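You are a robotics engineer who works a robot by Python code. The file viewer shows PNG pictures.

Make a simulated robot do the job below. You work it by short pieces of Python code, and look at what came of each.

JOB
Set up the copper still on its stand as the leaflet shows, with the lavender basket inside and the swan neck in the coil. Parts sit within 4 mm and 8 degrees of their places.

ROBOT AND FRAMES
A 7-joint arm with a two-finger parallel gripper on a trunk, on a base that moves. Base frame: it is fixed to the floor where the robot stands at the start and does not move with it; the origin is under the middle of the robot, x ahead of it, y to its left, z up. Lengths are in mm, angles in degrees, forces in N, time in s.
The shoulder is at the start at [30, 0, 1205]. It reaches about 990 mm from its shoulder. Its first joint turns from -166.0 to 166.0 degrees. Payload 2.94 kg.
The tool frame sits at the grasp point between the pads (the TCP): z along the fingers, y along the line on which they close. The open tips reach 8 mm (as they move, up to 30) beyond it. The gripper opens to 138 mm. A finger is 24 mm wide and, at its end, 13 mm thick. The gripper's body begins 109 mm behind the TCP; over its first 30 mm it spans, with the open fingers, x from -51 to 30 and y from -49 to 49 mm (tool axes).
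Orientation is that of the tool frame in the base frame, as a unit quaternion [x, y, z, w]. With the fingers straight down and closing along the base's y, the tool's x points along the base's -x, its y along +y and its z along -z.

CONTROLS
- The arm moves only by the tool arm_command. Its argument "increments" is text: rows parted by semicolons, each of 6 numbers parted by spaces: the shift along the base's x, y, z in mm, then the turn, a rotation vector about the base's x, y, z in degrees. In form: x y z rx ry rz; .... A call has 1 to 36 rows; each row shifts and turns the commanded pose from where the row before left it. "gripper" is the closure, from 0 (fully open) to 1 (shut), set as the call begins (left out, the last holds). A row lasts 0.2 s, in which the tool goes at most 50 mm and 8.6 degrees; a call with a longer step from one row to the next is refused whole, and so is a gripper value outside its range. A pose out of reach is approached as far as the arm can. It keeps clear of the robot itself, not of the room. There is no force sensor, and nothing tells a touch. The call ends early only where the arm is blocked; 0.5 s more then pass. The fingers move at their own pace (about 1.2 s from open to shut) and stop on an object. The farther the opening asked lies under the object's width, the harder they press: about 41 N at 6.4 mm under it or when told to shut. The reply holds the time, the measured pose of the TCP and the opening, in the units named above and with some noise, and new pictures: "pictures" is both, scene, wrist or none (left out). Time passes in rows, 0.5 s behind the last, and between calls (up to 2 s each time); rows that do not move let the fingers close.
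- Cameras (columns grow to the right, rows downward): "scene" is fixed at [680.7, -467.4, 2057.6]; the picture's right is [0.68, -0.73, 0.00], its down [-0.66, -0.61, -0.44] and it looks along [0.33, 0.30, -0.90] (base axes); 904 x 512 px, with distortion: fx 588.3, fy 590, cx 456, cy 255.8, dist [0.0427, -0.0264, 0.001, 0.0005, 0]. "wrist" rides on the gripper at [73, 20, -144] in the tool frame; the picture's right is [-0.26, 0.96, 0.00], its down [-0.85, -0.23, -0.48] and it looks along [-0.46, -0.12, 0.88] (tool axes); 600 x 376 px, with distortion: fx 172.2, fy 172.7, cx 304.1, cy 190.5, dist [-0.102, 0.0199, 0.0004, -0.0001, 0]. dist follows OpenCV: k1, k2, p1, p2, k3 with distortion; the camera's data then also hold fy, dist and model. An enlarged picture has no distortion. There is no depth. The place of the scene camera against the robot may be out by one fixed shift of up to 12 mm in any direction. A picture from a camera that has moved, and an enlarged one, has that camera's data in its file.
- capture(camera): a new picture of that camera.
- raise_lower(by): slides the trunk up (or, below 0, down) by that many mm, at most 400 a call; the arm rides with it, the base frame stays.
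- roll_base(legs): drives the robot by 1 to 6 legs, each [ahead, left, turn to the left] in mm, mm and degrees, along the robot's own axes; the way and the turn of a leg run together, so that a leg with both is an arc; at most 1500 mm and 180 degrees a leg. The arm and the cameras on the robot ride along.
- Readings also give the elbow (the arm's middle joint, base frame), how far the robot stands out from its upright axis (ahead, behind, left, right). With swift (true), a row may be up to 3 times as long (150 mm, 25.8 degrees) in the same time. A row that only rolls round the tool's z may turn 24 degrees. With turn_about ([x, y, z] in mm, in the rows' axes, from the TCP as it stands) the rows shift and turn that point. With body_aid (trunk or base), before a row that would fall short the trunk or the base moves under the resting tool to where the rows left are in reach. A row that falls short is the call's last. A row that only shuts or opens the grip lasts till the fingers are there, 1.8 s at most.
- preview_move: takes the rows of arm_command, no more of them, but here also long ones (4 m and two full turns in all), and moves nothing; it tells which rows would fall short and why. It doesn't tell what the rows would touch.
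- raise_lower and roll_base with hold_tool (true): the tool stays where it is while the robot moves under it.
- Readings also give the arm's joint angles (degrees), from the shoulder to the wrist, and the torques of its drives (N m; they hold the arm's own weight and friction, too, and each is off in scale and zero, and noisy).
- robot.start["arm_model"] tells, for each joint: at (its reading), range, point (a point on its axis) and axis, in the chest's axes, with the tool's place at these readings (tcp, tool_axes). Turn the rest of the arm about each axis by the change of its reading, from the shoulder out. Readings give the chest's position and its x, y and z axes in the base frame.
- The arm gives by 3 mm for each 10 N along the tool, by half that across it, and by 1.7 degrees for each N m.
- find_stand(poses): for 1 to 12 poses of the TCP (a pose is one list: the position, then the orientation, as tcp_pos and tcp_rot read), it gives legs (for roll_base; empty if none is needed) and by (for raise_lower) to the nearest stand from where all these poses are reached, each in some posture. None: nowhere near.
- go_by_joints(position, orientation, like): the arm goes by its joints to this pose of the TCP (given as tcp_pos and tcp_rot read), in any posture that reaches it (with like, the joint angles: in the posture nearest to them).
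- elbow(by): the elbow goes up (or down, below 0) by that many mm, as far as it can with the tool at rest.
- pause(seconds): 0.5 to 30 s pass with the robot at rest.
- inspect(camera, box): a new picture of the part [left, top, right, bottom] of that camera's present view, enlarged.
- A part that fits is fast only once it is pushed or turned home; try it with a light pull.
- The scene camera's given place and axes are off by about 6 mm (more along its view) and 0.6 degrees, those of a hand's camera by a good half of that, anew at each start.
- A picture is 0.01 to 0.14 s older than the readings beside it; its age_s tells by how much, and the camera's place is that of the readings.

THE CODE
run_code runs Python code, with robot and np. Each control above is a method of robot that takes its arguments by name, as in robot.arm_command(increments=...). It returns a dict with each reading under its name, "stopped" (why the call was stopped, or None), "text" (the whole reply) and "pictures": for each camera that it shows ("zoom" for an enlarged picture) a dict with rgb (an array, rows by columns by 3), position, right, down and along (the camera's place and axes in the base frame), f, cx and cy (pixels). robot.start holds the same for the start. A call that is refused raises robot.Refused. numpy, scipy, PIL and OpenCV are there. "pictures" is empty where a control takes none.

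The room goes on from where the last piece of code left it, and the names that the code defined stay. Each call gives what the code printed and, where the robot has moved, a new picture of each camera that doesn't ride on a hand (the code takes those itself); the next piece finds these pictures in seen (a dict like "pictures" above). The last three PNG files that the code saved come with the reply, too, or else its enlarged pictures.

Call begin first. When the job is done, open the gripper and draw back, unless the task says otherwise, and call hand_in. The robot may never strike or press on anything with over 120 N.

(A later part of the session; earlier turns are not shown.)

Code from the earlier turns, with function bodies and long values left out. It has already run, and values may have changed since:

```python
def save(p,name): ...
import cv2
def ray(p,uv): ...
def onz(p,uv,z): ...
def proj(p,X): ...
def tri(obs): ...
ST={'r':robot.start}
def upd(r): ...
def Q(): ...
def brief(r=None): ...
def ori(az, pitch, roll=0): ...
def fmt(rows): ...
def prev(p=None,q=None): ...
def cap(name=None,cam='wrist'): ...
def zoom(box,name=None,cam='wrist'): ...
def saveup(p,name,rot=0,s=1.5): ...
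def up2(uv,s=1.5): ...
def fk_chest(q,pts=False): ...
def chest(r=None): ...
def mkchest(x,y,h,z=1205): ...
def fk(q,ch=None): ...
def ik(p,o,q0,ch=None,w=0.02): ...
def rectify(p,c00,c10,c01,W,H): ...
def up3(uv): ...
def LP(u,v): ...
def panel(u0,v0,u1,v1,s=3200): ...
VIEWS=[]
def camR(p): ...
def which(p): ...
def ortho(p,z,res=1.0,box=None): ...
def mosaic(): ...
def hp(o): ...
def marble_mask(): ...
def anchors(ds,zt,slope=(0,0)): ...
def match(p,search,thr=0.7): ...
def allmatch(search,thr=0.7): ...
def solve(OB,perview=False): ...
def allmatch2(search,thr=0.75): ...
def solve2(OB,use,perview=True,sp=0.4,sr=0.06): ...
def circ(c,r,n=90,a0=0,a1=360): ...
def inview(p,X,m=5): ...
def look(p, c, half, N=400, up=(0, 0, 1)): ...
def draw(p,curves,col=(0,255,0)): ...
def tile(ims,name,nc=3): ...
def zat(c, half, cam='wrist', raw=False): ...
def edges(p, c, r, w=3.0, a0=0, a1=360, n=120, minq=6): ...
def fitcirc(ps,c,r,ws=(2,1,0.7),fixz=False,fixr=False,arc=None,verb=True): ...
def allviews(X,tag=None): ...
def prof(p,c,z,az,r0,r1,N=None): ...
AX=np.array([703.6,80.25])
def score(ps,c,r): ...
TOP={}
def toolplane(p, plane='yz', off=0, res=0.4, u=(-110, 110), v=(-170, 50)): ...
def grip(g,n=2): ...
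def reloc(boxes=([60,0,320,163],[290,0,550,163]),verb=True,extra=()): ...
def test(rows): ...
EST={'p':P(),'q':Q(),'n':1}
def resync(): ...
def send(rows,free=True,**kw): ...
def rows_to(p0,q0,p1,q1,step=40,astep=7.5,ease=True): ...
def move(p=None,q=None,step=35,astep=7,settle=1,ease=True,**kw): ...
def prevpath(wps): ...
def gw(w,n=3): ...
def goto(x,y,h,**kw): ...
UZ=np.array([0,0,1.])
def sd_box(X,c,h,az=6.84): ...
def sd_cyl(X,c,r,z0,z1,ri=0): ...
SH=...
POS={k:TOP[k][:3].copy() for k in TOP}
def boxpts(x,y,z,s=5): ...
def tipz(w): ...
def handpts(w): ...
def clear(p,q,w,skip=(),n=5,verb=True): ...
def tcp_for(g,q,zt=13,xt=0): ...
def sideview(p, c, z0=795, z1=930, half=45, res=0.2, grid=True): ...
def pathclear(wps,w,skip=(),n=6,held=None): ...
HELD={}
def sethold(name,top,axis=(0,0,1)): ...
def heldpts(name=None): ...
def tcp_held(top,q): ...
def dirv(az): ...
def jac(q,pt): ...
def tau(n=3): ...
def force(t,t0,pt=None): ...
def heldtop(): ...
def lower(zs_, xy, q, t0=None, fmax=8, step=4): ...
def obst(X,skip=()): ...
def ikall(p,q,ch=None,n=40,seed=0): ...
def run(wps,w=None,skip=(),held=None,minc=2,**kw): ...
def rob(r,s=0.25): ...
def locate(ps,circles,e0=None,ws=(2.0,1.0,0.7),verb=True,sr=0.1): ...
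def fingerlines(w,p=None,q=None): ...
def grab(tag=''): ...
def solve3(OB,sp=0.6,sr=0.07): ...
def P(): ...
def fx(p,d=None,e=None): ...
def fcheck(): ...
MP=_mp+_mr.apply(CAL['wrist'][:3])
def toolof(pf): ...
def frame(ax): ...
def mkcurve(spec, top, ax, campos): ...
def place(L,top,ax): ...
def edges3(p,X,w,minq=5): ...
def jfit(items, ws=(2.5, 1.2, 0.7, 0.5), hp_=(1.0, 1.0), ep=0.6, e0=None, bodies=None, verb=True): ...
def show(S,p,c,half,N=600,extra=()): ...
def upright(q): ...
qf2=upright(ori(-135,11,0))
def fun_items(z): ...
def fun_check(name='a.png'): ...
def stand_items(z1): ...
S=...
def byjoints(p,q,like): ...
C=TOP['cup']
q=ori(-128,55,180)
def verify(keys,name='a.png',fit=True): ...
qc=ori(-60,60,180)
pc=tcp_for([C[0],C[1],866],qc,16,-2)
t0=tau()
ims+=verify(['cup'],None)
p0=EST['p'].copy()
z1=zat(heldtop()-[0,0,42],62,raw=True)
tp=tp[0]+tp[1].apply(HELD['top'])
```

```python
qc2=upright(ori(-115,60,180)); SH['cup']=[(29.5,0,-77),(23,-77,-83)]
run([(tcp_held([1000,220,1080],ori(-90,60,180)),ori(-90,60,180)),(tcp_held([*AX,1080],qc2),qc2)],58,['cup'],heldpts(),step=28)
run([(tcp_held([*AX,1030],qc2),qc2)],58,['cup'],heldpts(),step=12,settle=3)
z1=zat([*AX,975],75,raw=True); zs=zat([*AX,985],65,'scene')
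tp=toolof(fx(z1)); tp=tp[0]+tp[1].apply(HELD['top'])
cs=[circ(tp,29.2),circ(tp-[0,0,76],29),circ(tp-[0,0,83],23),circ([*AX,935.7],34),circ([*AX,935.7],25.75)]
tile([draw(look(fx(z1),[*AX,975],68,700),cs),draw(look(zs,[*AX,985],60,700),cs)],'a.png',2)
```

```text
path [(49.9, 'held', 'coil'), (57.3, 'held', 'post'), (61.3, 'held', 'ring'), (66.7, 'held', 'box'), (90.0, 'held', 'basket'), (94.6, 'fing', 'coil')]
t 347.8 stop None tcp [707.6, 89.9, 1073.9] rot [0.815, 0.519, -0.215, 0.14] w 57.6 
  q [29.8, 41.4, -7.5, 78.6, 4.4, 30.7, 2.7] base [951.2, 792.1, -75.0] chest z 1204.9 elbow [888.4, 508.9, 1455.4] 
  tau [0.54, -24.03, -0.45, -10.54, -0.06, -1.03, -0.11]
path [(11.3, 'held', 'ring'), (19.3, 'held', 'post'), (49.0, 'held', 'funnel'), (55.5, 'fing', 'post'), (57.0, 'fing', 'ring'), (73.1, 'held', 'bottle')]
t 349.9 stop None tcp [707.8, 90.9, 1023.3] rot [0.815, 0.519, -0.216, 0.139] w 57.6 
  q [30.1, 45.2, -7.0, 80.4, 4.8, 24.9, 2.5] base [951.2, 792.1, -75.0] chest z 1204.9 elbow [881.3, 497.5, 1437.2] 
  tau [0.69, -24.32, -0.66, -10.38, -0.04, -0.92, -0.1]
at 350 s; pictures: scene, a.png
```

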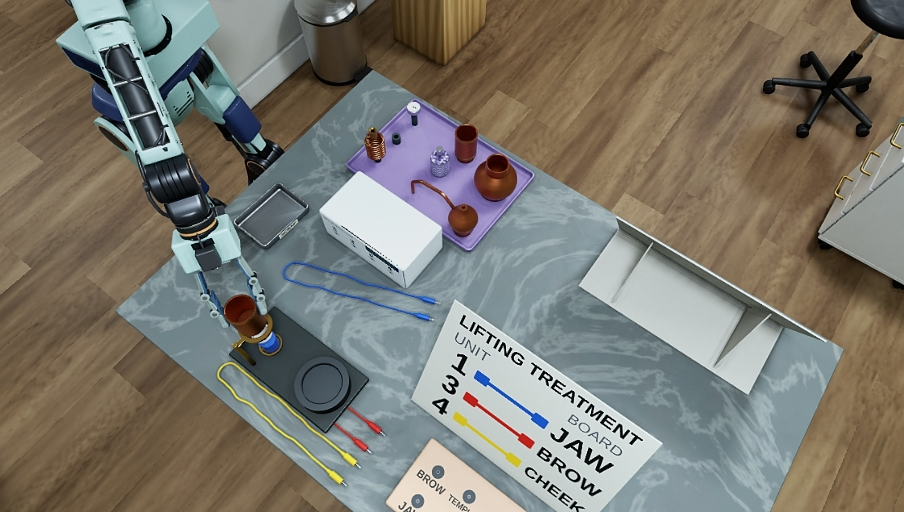

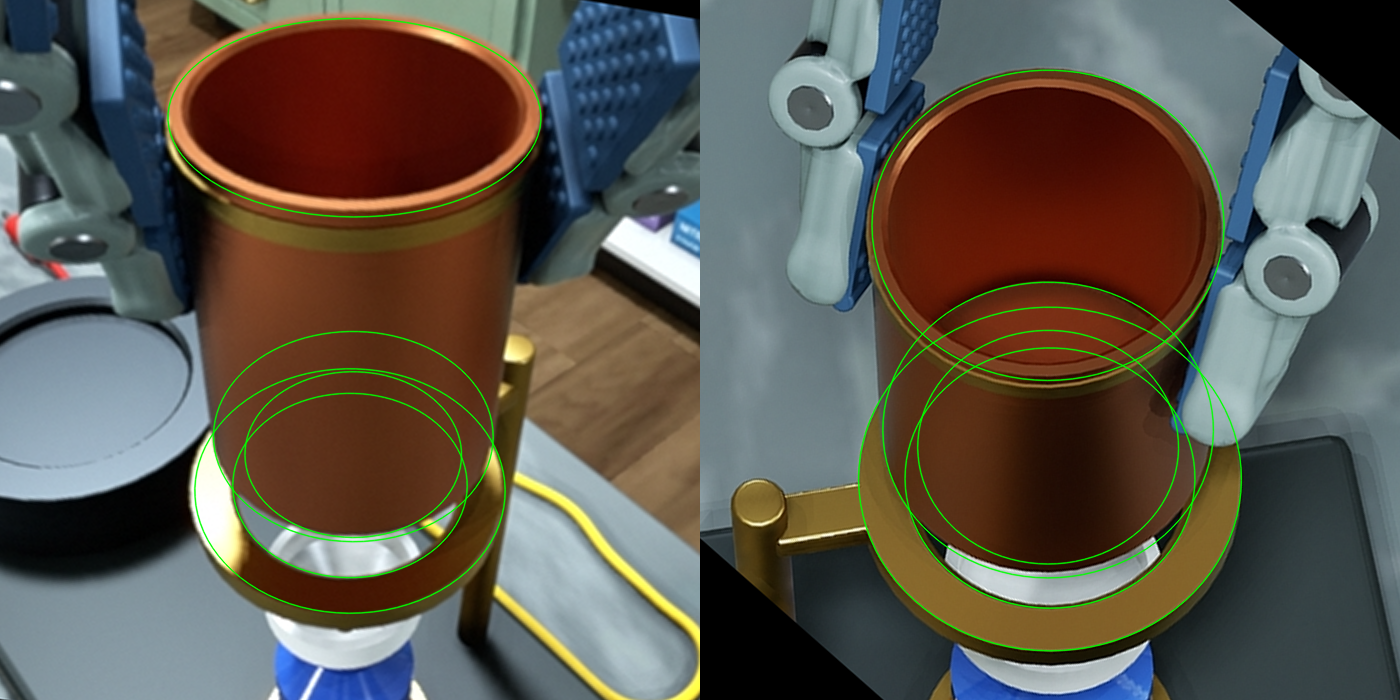

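```python
def cup_items(p,o='held'): return [(p,o,('c',29.3,0,(110,250))),(p,o,('s',29.3,-35,29.3,-65,1)),(p,o,('s',29.3,-35,29.3,-65,-1))]
S=jfit(cup_items(z1)+cup_items(zs)+[(z1,(*AX,935.7),('c',34,-6,(-70,70))),(z1,(*AX,935.7),('c',25.75,0,(-60,60)))],hp_=(1.0,0.4),ws=(1.5,.8,.6,.5))
HELD['top'],HELD['ax']=S['local']; qc2=upright(qc2)
t0=lower([1025,1021,1017,1014,1012,1010.5,1009,1007.5],AX,qc2,t0=tau(),fmax=3)
z1=zat([*AX,965],75,raw=True); zs=zat([*AX,975],65,'scene')
S=jfit(cup_items(z1)+cup_items(zs)+[(z1,(*AX,935.7),('c',34,-6,(-70,70)))],hp_=(1.0,0.4),ws=(1.5,.8,.6,.5))
tile([show(S,z1,[*AX,965],68,600),show(S,zs,[*AX,975],60,600)],'a.png',2)
```

```text
fit e [ 0.04  0.47  0.41  0.01  0.01 -0.01] res [(19, 0.0), (28, 0.41), (30, -0.1), (28, 0.0), (3, 0.33), (28, -0.08), (24, -0.01), (23, -0.11)]
   held [ 702.79   81.23 1029.38] tilt deg [-0.31  0.07]
   in hand [-11.33  -0.34   0.46] [-0.5  -0.   -0.87] | tool [ 707.38   90.19 1024.15] EST [ 707.65   89.13 1024.1 ]
z 1025 top read [ 702.02   80.58 1024.44] F [0.34 0.42 0.52] w 57.6
z 1021 top read [ 701.92   81.68 1019.74] F [0.08 0.1  0.37] w 57.6
z 1017 top read [ 702.92   80.38 1016.05] F [0.14 0.03 0.14] w 57.6
z 1014 top read [ 704.63   81.29 1012.97] F [ 0.15 -0.59  0.4 ] w 57.6
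z 1012 top read [ 703.22   79.59 1011.46] F [ 0.55 -1.6  -0.2 ] w 57.6
z 1010.5 top read [ 703.15   80.17 1009.45] F [ 0.41 -0.71  0.36] w 57.6
z 1009 top read [ 703.54   80.36 1009.04] F [0.45 0.47 1.71] w 57.6
z 1007.5 top read [ 703.4    80.51 1008.97] F [0.55 1.2  4.8 ] w 57.6
touch
fit e [ 0.46  0.64  0.42  0.01 -0.    0.  ] res [(16, 0.02), (24, 0.11), (29, -0.36), (27, 0.02), (5, 0.35), (28, -0.05), (27, 0.08)]
   held [ 703.34   80.68 1009.87] tilt deg [-0.15 -0.04]
   in hand [-11.06  -0.21  -0.07] [-0.5  -0.   -0.87] | tool [ 707.55   89.27 1004.32] EST [ 708.15   89.22 1002.26]
at 359 s; pictures: scene, a.png
```

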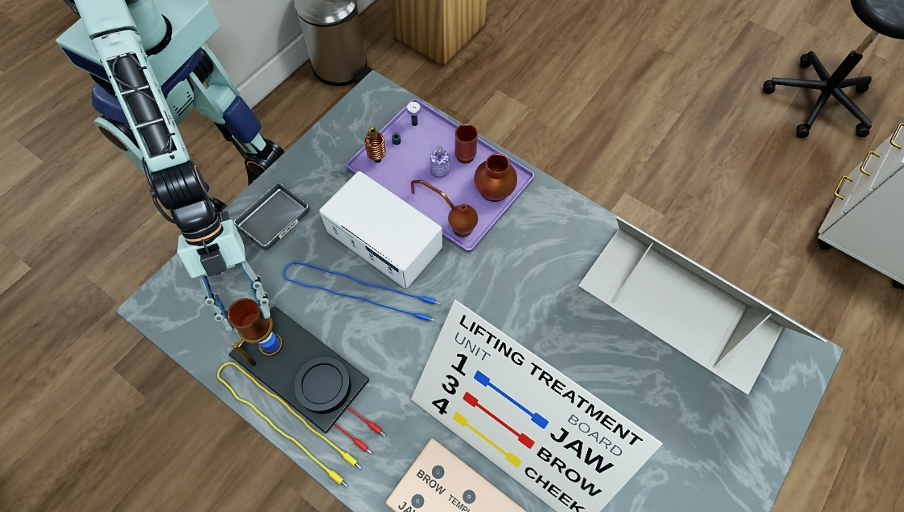

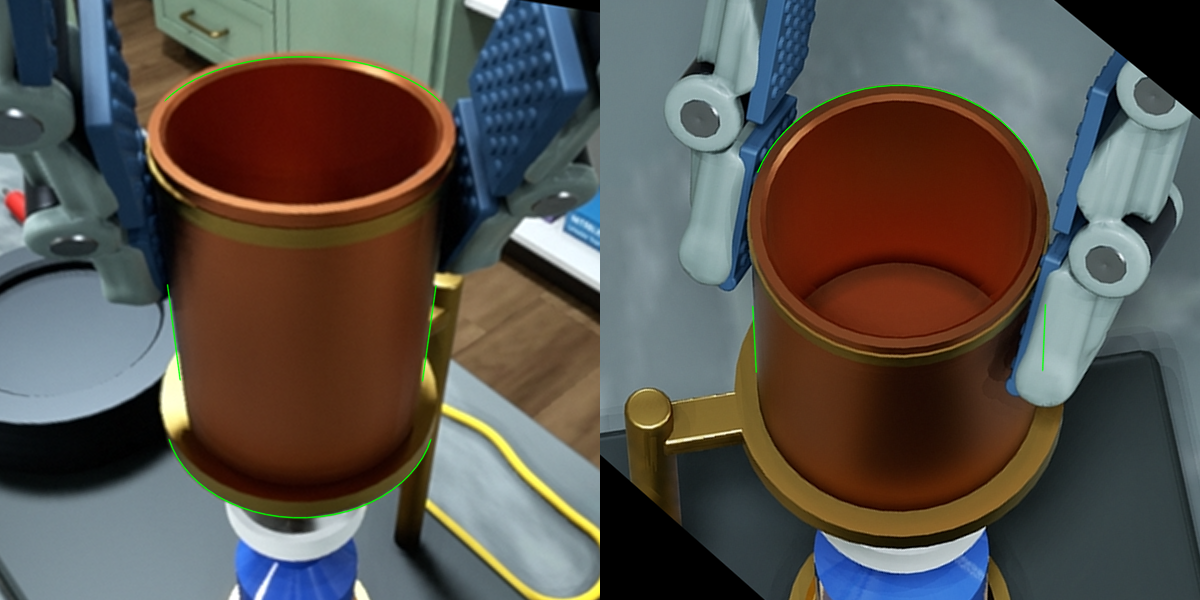

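```python
gw(61,3); gw(72,3); HELD.clear(); POS['cup']=np.array([*AX,1010.])
run([(EST['p']+[0,0,60],qc2)],72,step=12)
qv=ori(-100,88,180)
pv=np.array([*AX,1250.])-qv.apply(MP)
run([(EST['p']+[0,0,40],qc2),(pv+[0,0,0],qv)],72,step=20,settle=3)
z1=zat([*AX,970],45,raw=True); zs=zat([*AX,975],65,'scene')
S=jfit([(z1,'cup',('c',29.3,0,None)),(zs,'cup',('c',29.3,0,(110,250))),(zs,'cup',('s',29.3,-35,29.3,-65,1)),(zs,'cup',('s',29.3,-35,29.3,-65,-1))],bodies={'cup':(POS['cup'],UZ,0.7,0.3)},ws=(1.5,.8,.6,.5))
cam=S['cams'][id(z1)]
def topview(p,c,half=35,res=0.1):
    o,m=ortho(p,c[2],res,(c[0]-half,c[0]+half,c[1]-half,c[1]+half)); o=np.ascontiguousarray(o[::-1]); ov=o.copy(); n=o.shape[0]
    for r_ in range(5,int(half)+1,5): cv2.circle(ov,(n//2,n//2),int(r_/res),(0,255,0),1,cv2.LINE_AA)
    return cv2.addWeighted(o,.7,ov,.3,0)
def gam(im,g=0.55): return (255*(im/255.)**g).astype(np.uint8)
tile([gam(topview(cam,[*AX,938])),topview(cam,[*AX,1010])],'a.png',2)
```

```text
path [(6.2, 'fing', 'cup'), (46.2, 'fing', 'ring'), (46.7, 'fing', 'post'), (85.3, 'fing', 'funnel')]
t 363.2 stop None tcp [707.3, 90.0, 1061.3] rot [0.815, 0.519, -0.217, 0.138] w 71.9 
  q [29.4, 42.3, -7.8, 79.1, 4.4, 29.2, 2.8] base [951.2, 792.1, -75.0] chest z 1204.9 elbow [887.6, 507.0, 1449.4] 
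  tau [0.73, -23.15, -0.51, -9.48, -0.08, -0.75, -0.11]
Traceback (most recent call last):
  File "code69", line 6, in <module>
    run([(EST['p']+[0,0,40],qc2),(pv+[0,0,0],qv)],72,step=20,settle=3)
    ~~~^^^^^^^^^^^^^^^^^^^^^^^^^^^^^^^^^^^^^^^^^^^^^^^^^^^^^^^^^^^^^^^
  File "code52", line 4, in run
    if not t.startswith('every'): raise RuntimeError(t)
                                  ^^^^^^^^^^^^^^^^^^^^^
RuntimeError: would fall short: row 3 (row 3: the arm is stretched; short by 43.0 mm and 15.0 degrees; no clear posture reaches the last pose from here; it does with the base 141.0 mm ahead and -141.0 to the left; with body_aid the robot looks for a place from which the rows are in reach)
at 363 s; pictures: scene
```

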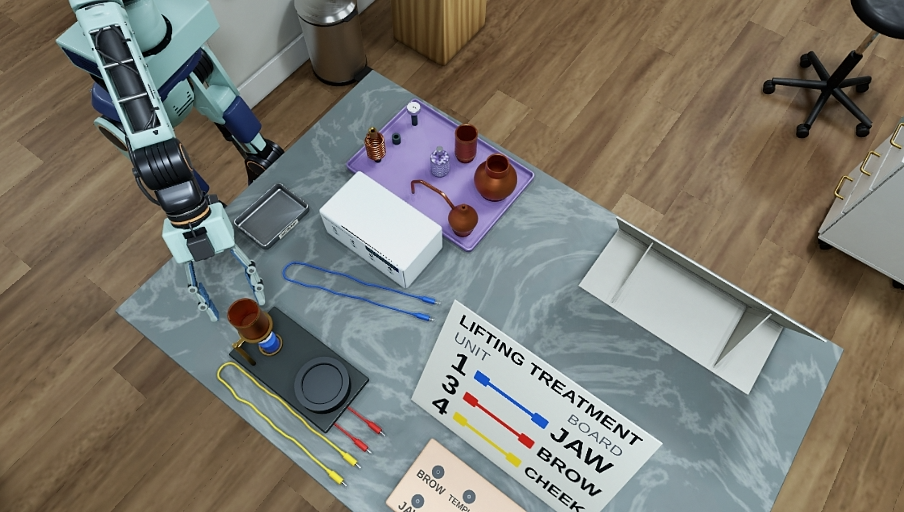

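```python
def topview(p,c,half=35,res=0.1,rings=True):
    o,m=ortho(p,c[2],res,(c[0]-half,c[0]+half,c[1]-half,c[1]+half)); o=np.ascontiguousarray(o[::-1]); ov=o.copy(); n=o.shape[0]
    if not rings: return o
    for r_ in range(5,int(half)+1,5): cv2.circle(ov,(n//2,n//2),int(r_/res),(0,255,0),1,cv2.LINE_AA)
    return cv2.addWeighted(o,.75,ov,.25,0)
def gam(im,g=0.55): return (255*(im/255.)**g).astype(np.uint8)
ims=[]
for k,zz in [('cup',812),('coil',892),('column',815)]:
    c=np.array([*TOP[k][:2],zz]);vs_=[z for v in VIEWS[:7] for z in v['fz'] if inview(z,circ(c,20))]
    vs_.sort(key=lambda p:np.hypot(*(p['position'][:2]-c[:2])))
    print(k,[np.round(p['position']-c) for p in vs_[:3]])
    ims+=[gam(topview(p,c,32,0.15)) for p in vs_[:3]]
tile(ims,'a.png',3)
zs=zat([*AX,975],65,'scene')
S=jfit([(zs,'cup',('c',29.3,0,(100,260))),(zs,'cup',('s',29.3,-20,29.3,-65,1)),(zs,'cup',('s',29.3,-20,29.3,-65,-1))],bodies={'cup':(POS['cup'],UZ,0.5,0.1)},ws=(1.5,.8,.6,.5))
```

```text
cup [array([ 23.,  42., 452.]), array([-23.,  78., 457.]), array([ 66.,  64., 409.])]
coil [array([ 28.,  13., 377.]), array([  1.,  77., 319.]), array([ 73., -24., 372.])]
column [array([  3., 147., 462.]), array([-92., 132., 449.]), array([-49., 154., 406.])]
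fit e [0. 0. 0. 0. 0. 0.] res [(29, 0.02), (9, 0.15), (44, -0.05)]
   cup [ 703.51   80.64 1010.16] tilt deg [-0.01 -0.  ]
at 363 s; pictures: a.png
```

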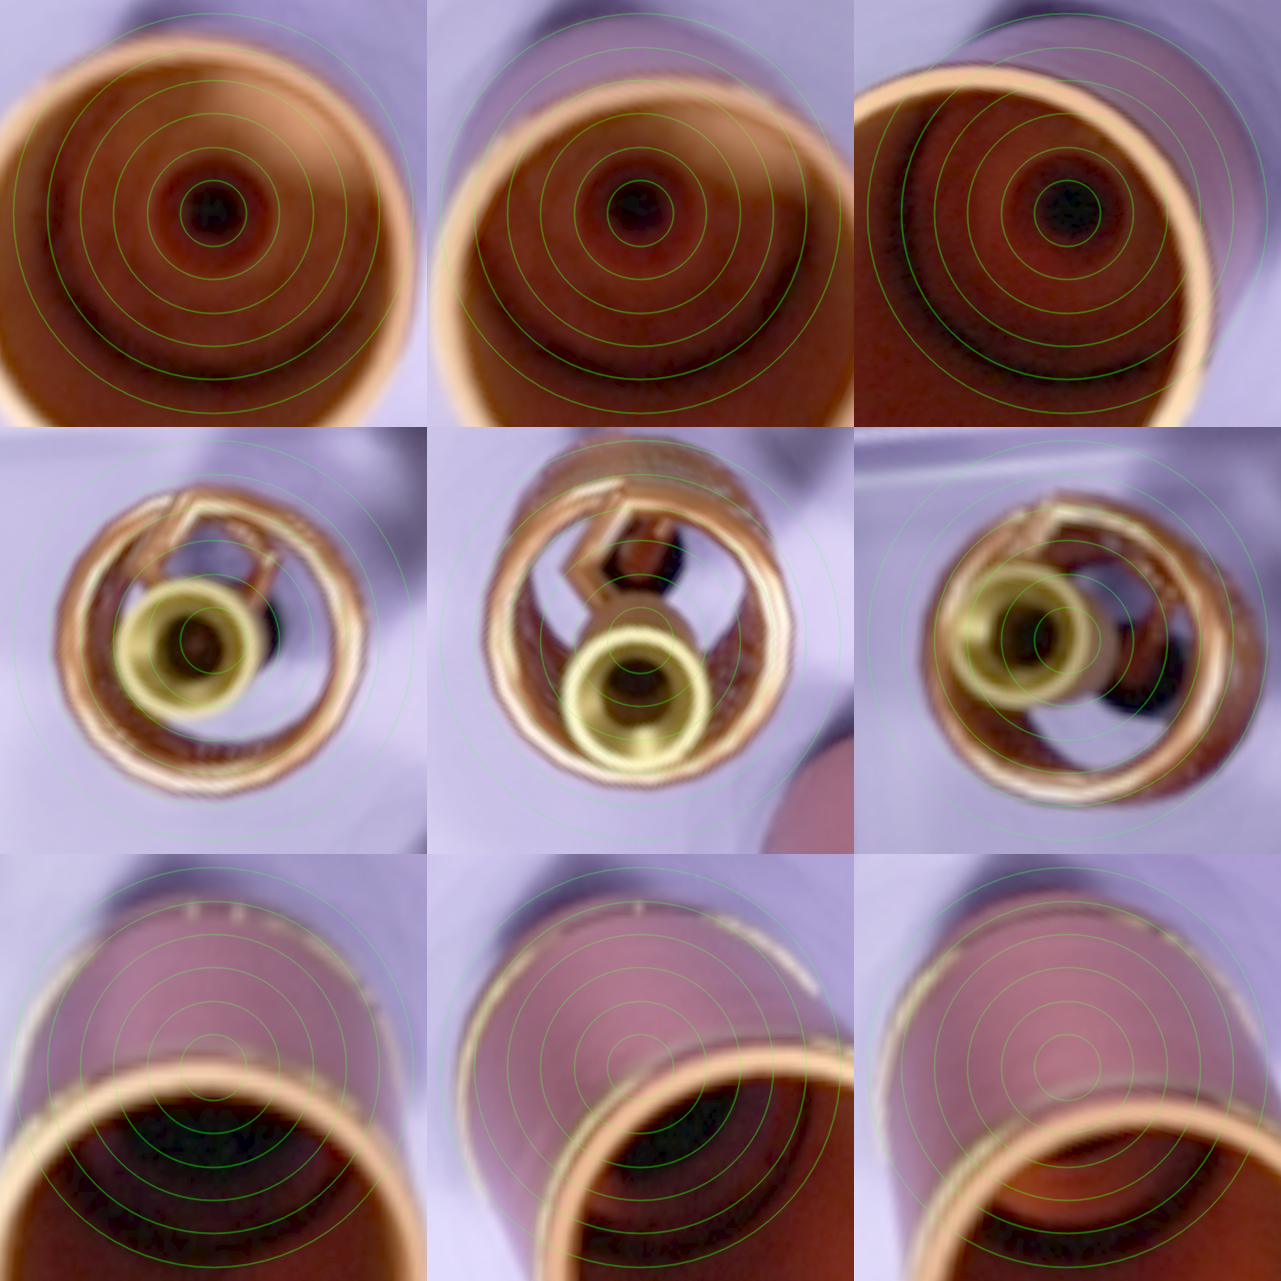

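```python
POS['cup']=S['cup'][0].copy()
K=TOP['coil']; qk=ori(-88,55,180); pk=tcp_for([K[0],K[1],K[2]-8],qk,24,2)
run([(EST['p']+[0,0,50],qc2),(np.array([1000,280,1120.]),ori(-95,57,180))],72,step=28)
gw(32)
run([(pk+[0,0,130],qk),(pk+[0,0,35],qk)],32,step=25,settle=3)
pathclear([(pk,qk)],32)
z1=zat(K[:3]-[0,0,55],75,raw=True); zs=zat(K[:3]-[0,0,50],70,'scene')
def sock_items(p,o): return [(p,o,('c',9.1,0,(100,260))),(p,o,('s',9.05,-2,9.05,-20,1)),(p,o,('s',9.05,-2,9.05,-20,-1))]
S=jfit(sock_items(z1,'k')+sock_items(zs,'k'),bodies={'k':(K[:3],UZ,0.5,0.3)},ws=(1.5,.8,.6,.5))
tile([show(S,z1,K[:3]-[0,0,50],65,600),show(S,zs,K[:3]-[0,0,50],60,600)],'a.png',2)
```

```text
path [(30.5, 'fing', 'cup'), (99.4, 'fing', 'post'), (104.2, 'fing', 'ring'), (142.7, 'fing', 'funnel'), (182.0, 'fing', 'box'), (223.6, 'fing', 'coil')]
t 367.7 stop None tcp [998.9, 279.2, 1120.1] rot [0.707, 0.647, -0.212, 0.192] w 71.9 
  q [-10.1, 4.3, -16.2, 129.0, -25.6, 16.0, 37.1] base [951.2, 792.1, -75.0] chest z 1204.9 elbow [975.6, 704.6, 1562.1] 
  tau [0.76, -10.17, 0.17, -9.25, -0.12, -0.7, -0.09]
path [(17.9, 'fing', 'coil'), (89.4, 'fing', 'box'), (113.7, 'fing', 'holder_coil'), (118.5, 'fing', 'holder_funnel'), (144.6, 'fing', 'therm'), (188.7, 'fing', 'basket')]
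t 373.6 stop None tcp [1204.6, 288.5, 971.2] rot [0.664, 0.686, -0.208, 0.214] w 31.9 
  q [-57.1, 39.6, -41.6, 122.4, -57.0, -2.9, 99.7] base [951.2, 792.1, -75.0] chest z 1204.9 elbow [1190.9, 664.6, 1466.4] 
  tau [0.7, -15.89, -3.0, -6.05, -0.02, 0.15, -0.08]
path [(5.1, 'fing', 'coil'), (77.0, 'fing', 'box'), (78.8, 'fing', 'holder_coil'), (85.6, 'fing', 'holder_funnel')]
fit e [ 0.55 -0.17 -0.15 -0.   -0.02  0.03] res [(9, 0.19), (17, -0.1), (18, 0.2), (27, -0.0), (16, -0.27), (4, 0.38)]
   k [1205.53  275.23  922.34] tilt deg [-0.01  0.03]
at 374 s; pictures: scene, a.png
```

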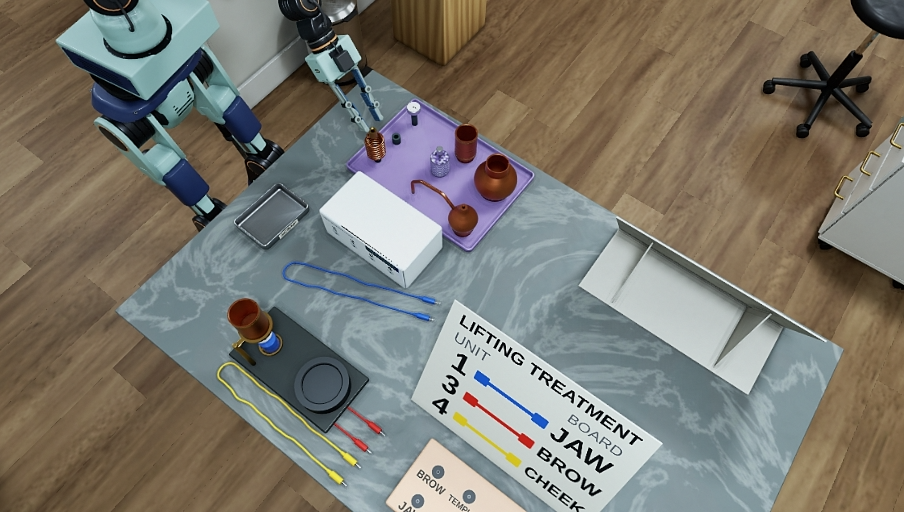

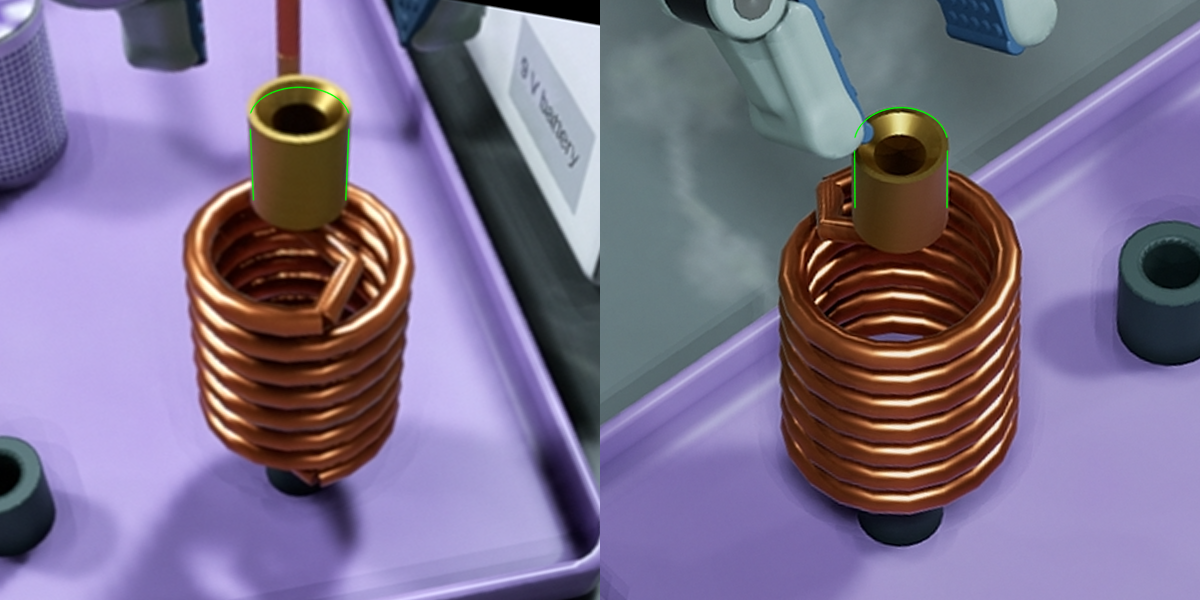

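```python
def sock_items(p,o): return [(p,o,('c',9.1,0,(95,265))),(p,o,('c',9.1,-23,(-60,60))),(p,o,('s',9.05,-2,9.05,-20,1)),(p,o,('s',9.05,-2,9.05,-20,-1))]
S=jfit(sock_items(z1,'k')+sock_items(zs,'k'),bodies={'k':(K[:3],UZ,0.5,0.3)},ws=(1.2,.8,.6,.5),e0=np.array([0.5,0,-2,0,0,0]),ep=1.5)
a=show(S,z1,K[:3]-[0,0,15],25,450); b=show(S,zs,K[:3]-[0,0,15],25,450)
print('tool',S['tool'][0],'EST',EST['p'],'read',P())
tile([a,b],'a.png',2)
```

```text
fit e [ 0.82  0.38 -1.3   0.01 -0.01  0.01] res [(25, 0.0), (10, -0.09), (18, -0.09), (15, 0.32), (29, 0.01), (22, 0.0), (13, -0.36), (4, 0.36)]
   k [1205.49  275.23  922.34] tilt deg [0.04 0.03]
tool [1205.3   287.76  968.72] EST [1204.99  287.7   970.1 ] read [1204.57  288.17  970.15]
at 374 s; pictures: a.png
```

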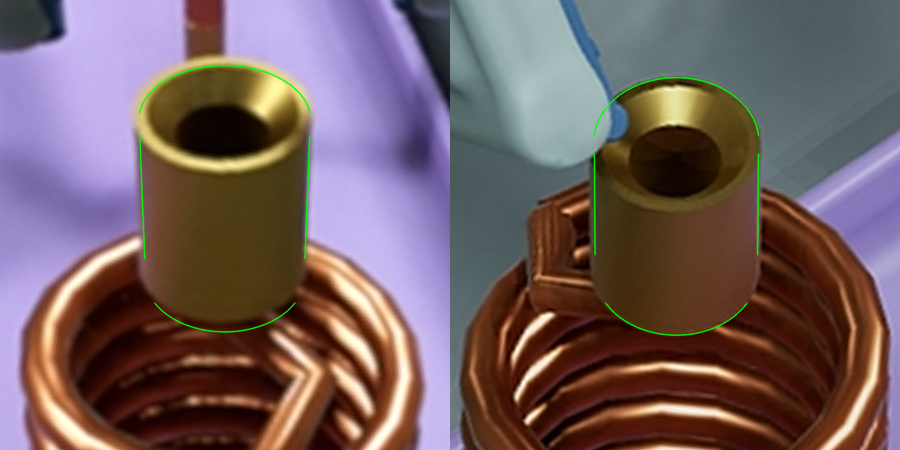

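```python
def sock_items(p,o): return [(p,o,('c',9.5,0,(95,265))),(p,o,('c',9.5,-22,(-60,60))),(p,o,('s',9.5,-2,9.5,-20,1)),(p,o,('s',9.5,-2,9.5,-20,-1))]
move(pk+[0,0,1.8],qk,step=8,settle=3)
z1=zat(K[:3]-[0,0,50],70,raw=True)
S=jfit(sock_items(z1,tuple(K[:3]+[0,-.3,0])),ws=(2,1,.6,.5),e0=np.array([0,0,-1.5,0,0,0]),ep=1.5)
tp,tq=S['tool']; print('socket top in tool',tq.inv().apply(K[:3]-tp),'planned',qk.inv().apply(K[:3]-pk))
a=show(S,z1,K[:3]-[0,0,45],62,600)
gw(23,2); t0=tau(); gw(11,4); print(ST['r']['width'],force(tau(),t0))
HELD.update(name='coil',top=tq.inv().apply(K[:3]-tp),ax=tq.inv().apply(UZ)); HELD['top'][1]=0
p0=EST['p'].copy()
for dz in (5,15,30,45):
    move(p0+[0,0,dz],qk,step=5,ease=False,free=False); print(dz,force(tau(2),t0),ST['r']['width'])
z1=zat(heldtop()-[0,0,55],75,raw=True); zs=zat(heldtop()-[0,0,60],75,'scene')
S=jfit(sock_items(z1,'held'),ws=(1.5,1,.6,.5),hp_=(0.7,0.3)); tp=S['held'][0]
ex=[circ(tp-[0,0,35],23.5),circ(tp-[0,0,92],23.5),np.array([tp-[0,0,120]])]
tile([a,show(S,z1,tp-[0,0,50],65,600,ex),draw(look(zs,tp-[0,0,60],65,600),ex+[circ(tp,9.5)])],'a.png',3)
```

```text
fit e [ 0.03  2.59 -1.37  0.02 -0.   -0.  ] res [(32, 0.05), (21, -0.07), (18, 0.1), (18, -0.09)]
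socket top in tool [-3.52 -0.73 19.1 ] planned [-2.59  0.   17.45]
18.7 [0.09 0.09 0.36]
5 [-0.12  0.65 -0.03] 18.7
15 [-0.32  1.26  1.02] 18.7
30 [-0.42  1.53  0.68] 18.7
45 [-0.87  2.6   1.54] 18.7
fit e [ 0.  0.  0.  0.  0. -0.] res [(19, -0.13), (20, -0.2), (10, 0.03), (8, 0.03)]
   held [1204.47  274.38  968.89] tilt deg [-0.09  0.09]
   in hand [-3.43 -0.41 19.41] [-0.57  0.   -0.82] | tool [1204.39  288.35  982.79] EST [1204.98  287.59  981.9 ]
at 385 s; pictures: scene, a.png
```

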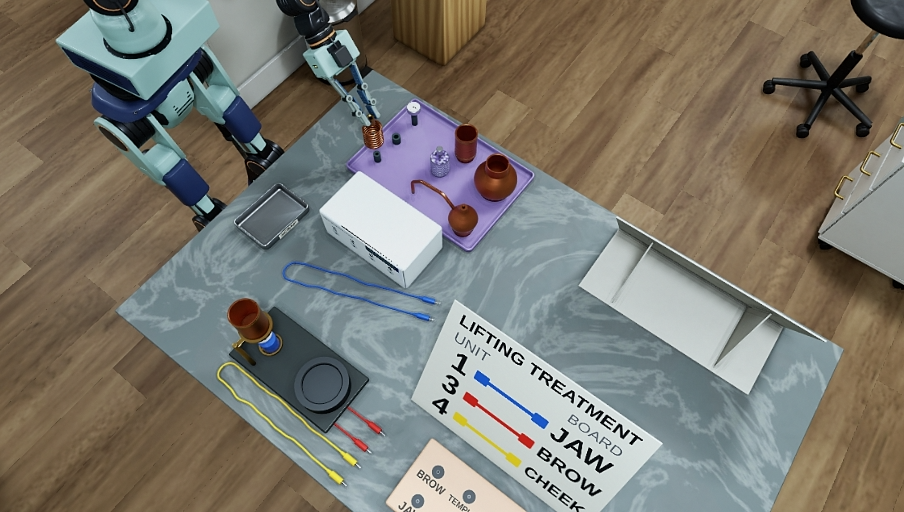

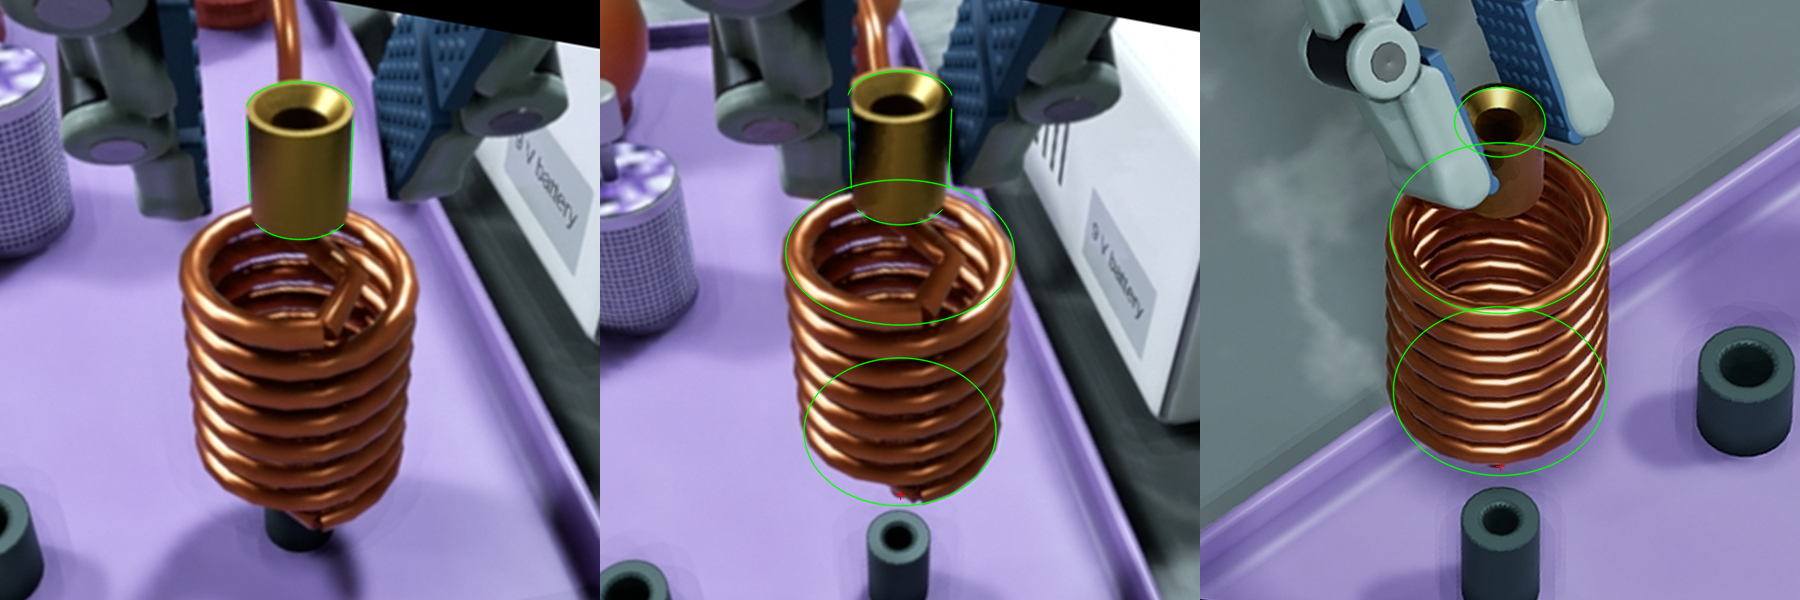

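```python
HELD['top']=np.array([-2.8,-0.3,18.3]); SH['coil']=[(9.5,0,-22),(12,-22,-30),(24,-30,-97),(3,-97,-120)]; SH['cup']=[(29.5,0,-83)]
CT=POS['cup']
run([(EST['p']+[0,0,100],qk),(tcp_held([1000,230,1170],qk),qk),(tcp_held([*CT[:2],1170],qk),qk)],19,['coil'],heldpts(),step=28)
run([(tcp_held([*CT[:2],1135],qk),qk)],19,['coil'],heldpts(),step=10,settle=3)
def coil_check(zc,name='a.png',hp=(1.0,0.1)):
    z1=zat([*AX,zc],100,raw=True); zs=zat([*AX,zc],85,'scene')
    S=jfit(sock_items(z1,'held')+[(zs,'held',('c',9.5,0,(95,265))),(zs,'held',('c',9.5,-22,(-60,60))),(z1,'cup',('c',29.3,0,(-100,100))),(z1,'cup',('s',29.3,-10,29.3,-60,1)),(z1,'cup',('s',29.3,-10,29.3,-60,-1)),(zs,'cup',('s',29.3,-10,29.3,-60,1)),(zs,'cup',('s',29.3,-10,29.3,-60,-1)),(zs,'cup',('c',29.3,-74,(-60,60)))],ws=(1.8,1,.6,.5),hp_=hp,bodies={'cup':(CT,UZ,0.3,0.05)},ep=1.0)
    tp=S['held'][0];ex=[circ(tp-[0,0,35],23.5),circ(tp-[0,0,88],23.5),np.array([tp-[0,0,120]])]
    tile([show(S,z1,[*AX,zc],85,750,ex),show(S,zs,[*AX,zc],70,750,ex)],name,2); return S
S=coil_check(1060)
```

```text
path [(39.8, 'held', 'cup'), (40.2, 'held', 'holder_coil'), (52.2, 'held', 'trayrim'), (62.2, 'held', 'tray'), (66.5, 'held', 'table'), (73.0, 'held', 'holder_funnel')]
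t 392.6 stop None tcp [703.8, 94.2, 1184.2] rot [0.662, 0.685, -0.212, 0.217] w 18.7 
  q [37.2, 34.5, -7.5, 73.9, 30.4, 43.8, -46.1] base [951.2, 792.1, -75.0] chest z 1205.0 elbow [864.4, 550.4, 1482.2] 
  tau [0.43, -22.43, -0.4, -10.64, 0.36, -0.8, -0.03]
path [(4.8, 'held', 'cup'), (81.8, 'held', 'ring'), (82.5, 'held', 'post'), (107.1, 'fing', 'cup'), (117.0, 'held', 'funnel'), (140.1, 'held', 'bottle')]
t 394.5 stop None tcp [703.9, 92.3, 1148.9] rot [0.664, 0.685, -0.207, 0.218] w 18.7 
  q [38.0, 36.4, -6.1, 76.3, 31.7, 40.2, -48.2] base [951.2, 792.1, -75.0] chest z 1205.0 elbow [860.2, 544.0, 1473.7] 
  tau [0.55, -22.49, -0.09, -10.72, 0.43, -0.67, -0.07]
fit e [-0.15  1.05 -0.25  0.05  0.08 -0.  ] res [(30, -0.12), (19, -0.39), (7, 0.28), (8, -0.55), (32, 0.01), (19, -0.0), (40, 0.05), (38, 0.31), (38, -0.02), (19, 0.56), (47, -0.06), (24, -0.1)]
   held [ 704.03   79.45 1134.6 ] tilt deg [-0.09 -0.21]
   cup [ 703.53   80.86 1010.3 ] tilt deg [-0.   -0.01]
   in hand [-3.2  -0.38 19.27] [-0.57  0.   -0.82] | tool [ 703.9    93.08 1148.59] EST [ 703.44   93.23 1148.31]
at 395 s; pictures: scene, a.png
```

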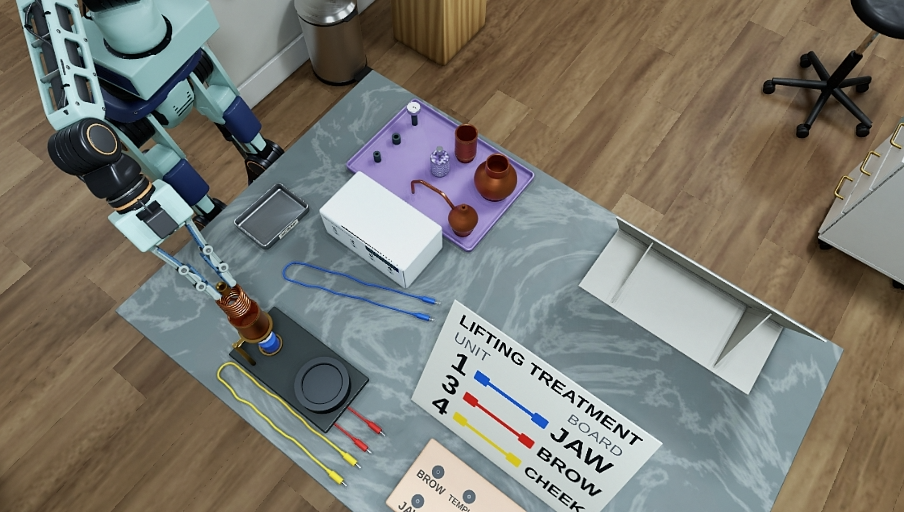

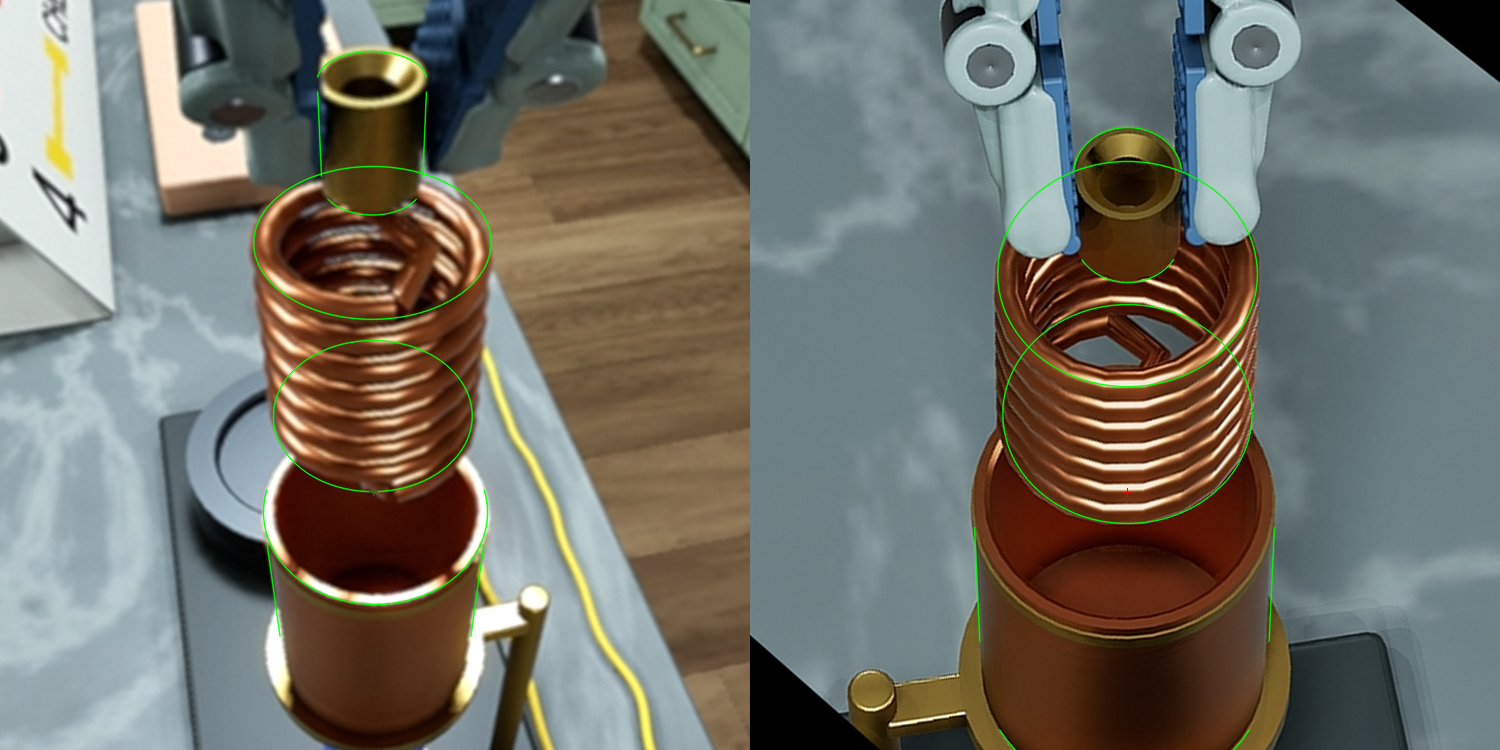

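```python
HELD['top']=S['local'][0]; CT=np.array([703.55,80.7,1010.2]); POS['cup']=CT
def lower(zs_,xy,q,t0=None,fmax=3,step=4,track=1.0):
    t0=tau() if t0 is None else t0
    for z in zs_:
        move(tcp_held([xy[0],xy[1],z],q),q,step=step,ease=False,settle=1,free=False); t=tau(2)
        F=force(t,t0); print('z',z,'top read',heldtop(),'F',F,'w',ST['r']['width'])
        if F[2]>fmax or np.linalg.norm(F)>3*fmax: print('touch'); break
        if np.linalg.norm(F)<track: t0=0.3*t0+0.7*t
    return t0
t0=lower([1125,1115,1109,1105,1101,1097,1092,1085,1077,1069,1062,1057,1053,1049,1045],CT,qk)
S=coil_check(1010)
```

```text
z 1125 top read [ 703.27   82.32 1125.27] F [-0.    0.09  0.03] w 18.7
z 1115 top read [ 702.77   81.22 1115.37] F [ 0.01 -0.49 -0.06] w 18.7
z 1109 top read [ 703.37   80.5  1108.49] F [-0.05 -0.09 -0.02] w 18.7
z 1105 top read [ 703.47   80.2  1105.49] F [-0.08  0.22 -0.04] w 18.7
z 1101 top read [ 703.37   81.7  1100.19] F [ 0.05 -0.39 -0.16] w 18.7
z 1097 top read [ 702.89   81.42 1097.07] F [-0.02  0.03  0.19] w 18.7
z 1092 top read [ 703.79   81.22 1092.77] F [-0.01  0.27  0.02] w 18.7
z 1085 top read [ 702.59   82.12 1085.07] F [-0.   -0.1  -0.26] w 18.7
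z 1077 top read [ 701.59   81.22 1077.47] F [-0.02 -0.08 -0.09] w 18.7
z 1069 top read [ 703.79   79.72 1069.47] F [-0.1   0.02  0.11] w 18.7
z 1062 top read [ 702.79   79.52 1062.77] F [ 0.03 -0.32 -0.3 ] w 18.7
z 1057 top read [ 704.22   79.44 1056.96] F [-0.06 -0.15 -0.21] w 18.7
z 1053 top read [ 703.32   81.04 1054.56] F [ 0.03 -0.15 -0.04] w 18.7
z 1049 top read [ 704.02   81.94 1049.46] F [-0.05 -0.01  0.09] w 18.7
z 1045 top read [ 702.92   81.24 1044.06] F [-0.04  0.29  0.3 ] w 18.7
fit e [-0.85  1.86  0.73  0.03  0.05 -0.02] res [(31, -0.0), (14, -0.36), (9, 0.06), (10, -0.43), (16, 0.16), (16, 0.08), (37, 0.02), (49, 0.13), (38, -0.68), (11, 0.2), (48, -0.05), (24, -0.16)]
   held [ 702.74   82.05 1044.57] tilt deg [-0.1  -0.14]
   cup [ 703.51   80.93 1010.31] tilt deg [-0.01 -0.01]
   in hand [-3.25 -0.85 19.9 ] [-0.57  0.   -0.82] | tool [ 703.08   96.11 1059.04] EST [ 703.46   94.38 1058.95]
at 415 s; pictures: scene, a.png
```

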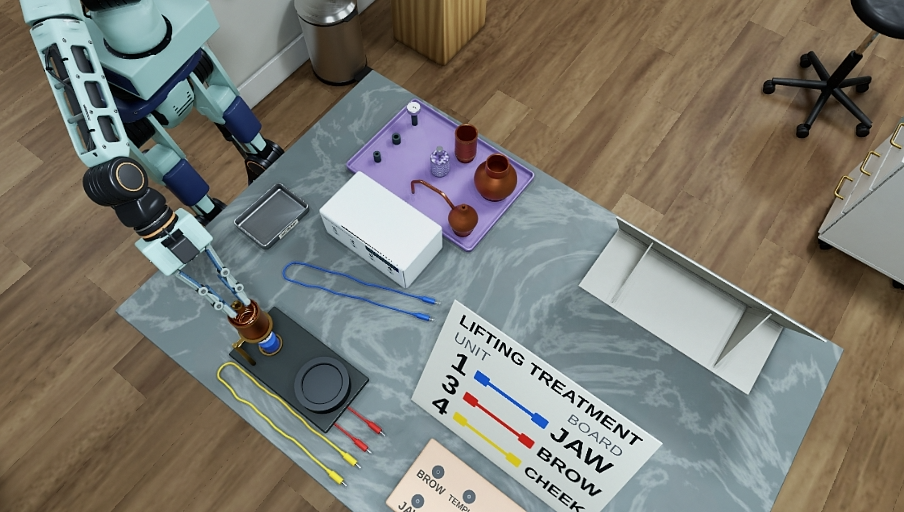

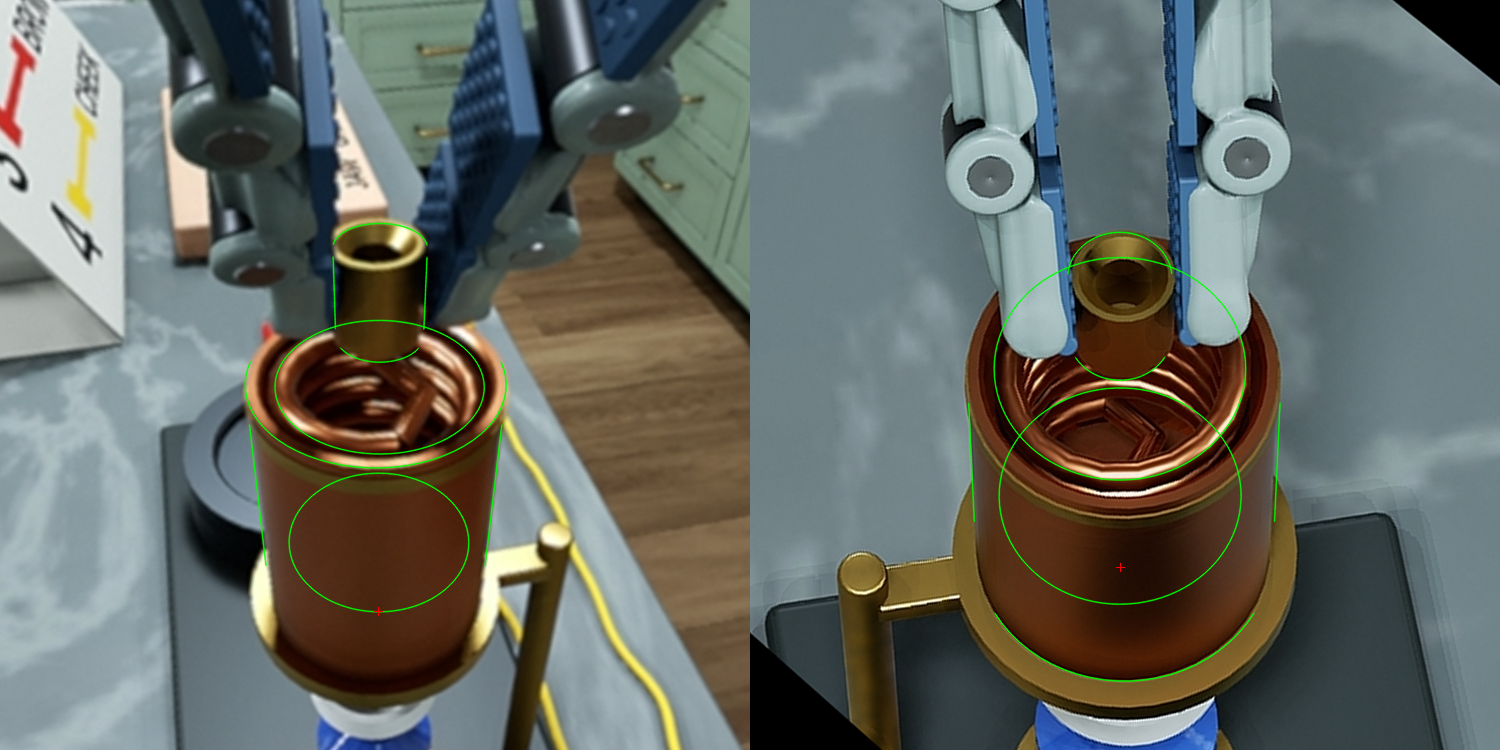

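```python
t0=lower([1042,1039,1037,1035.5,1034,1032.5,1031,1029.5],CT,qk,fmax=2.5)
S=coil_check(1010)
```

```text
z 1042 top read [ 703.92   80.94 1042.26] F [0.06 0.06 0.09] w 18.7
z 1039 top read [ 702.92   80.64 1037.36] F [-0.06 -0.04 -0.13] w 18.7
z 1037 top read [ 702.12   80.94 1037.46] F [ 0.   -0.16 -0.11] w 18.7
z 1035.5 top read [ 702.82   81.74 1035.46] F [-0.06 -0.25 -0.37] w 18.7
z 1034 top read [ 704.19   81.02 1034.47] F [-0.06 -0.3  -0.05] w 18.7
z 1032.5 top read [ 703.79   82.59 1032.81] F [0.17 1.28 2.59] w 18.7
touch
fit e [0.28 1.96 0.71 0.04 0.02 0.  ] res [(31, 0.01), (15, -0.06), (9, 0.01), (7, -0.68), (32, -0.0), (20, 0.01), (33, 0.09), (50, 0.13), (46, -0.34), (11, 0.23), (48, -0.03), (24, -0.17)]
   held [ 703.85   82.26 1033.05] tilt deg [-0.19 -0.03]
   cup [ 703.53   80.9  1010.29] tilt deg [-0. -0.]
   in hand [-3.55 -0.58 20.7 ] [-0.57  0.   -0.82] | tool [ 703.84   97.04 1047.97] EST [ 703.46   94.38 1046.45]
at 422 s; pictures: scene, a.png
```

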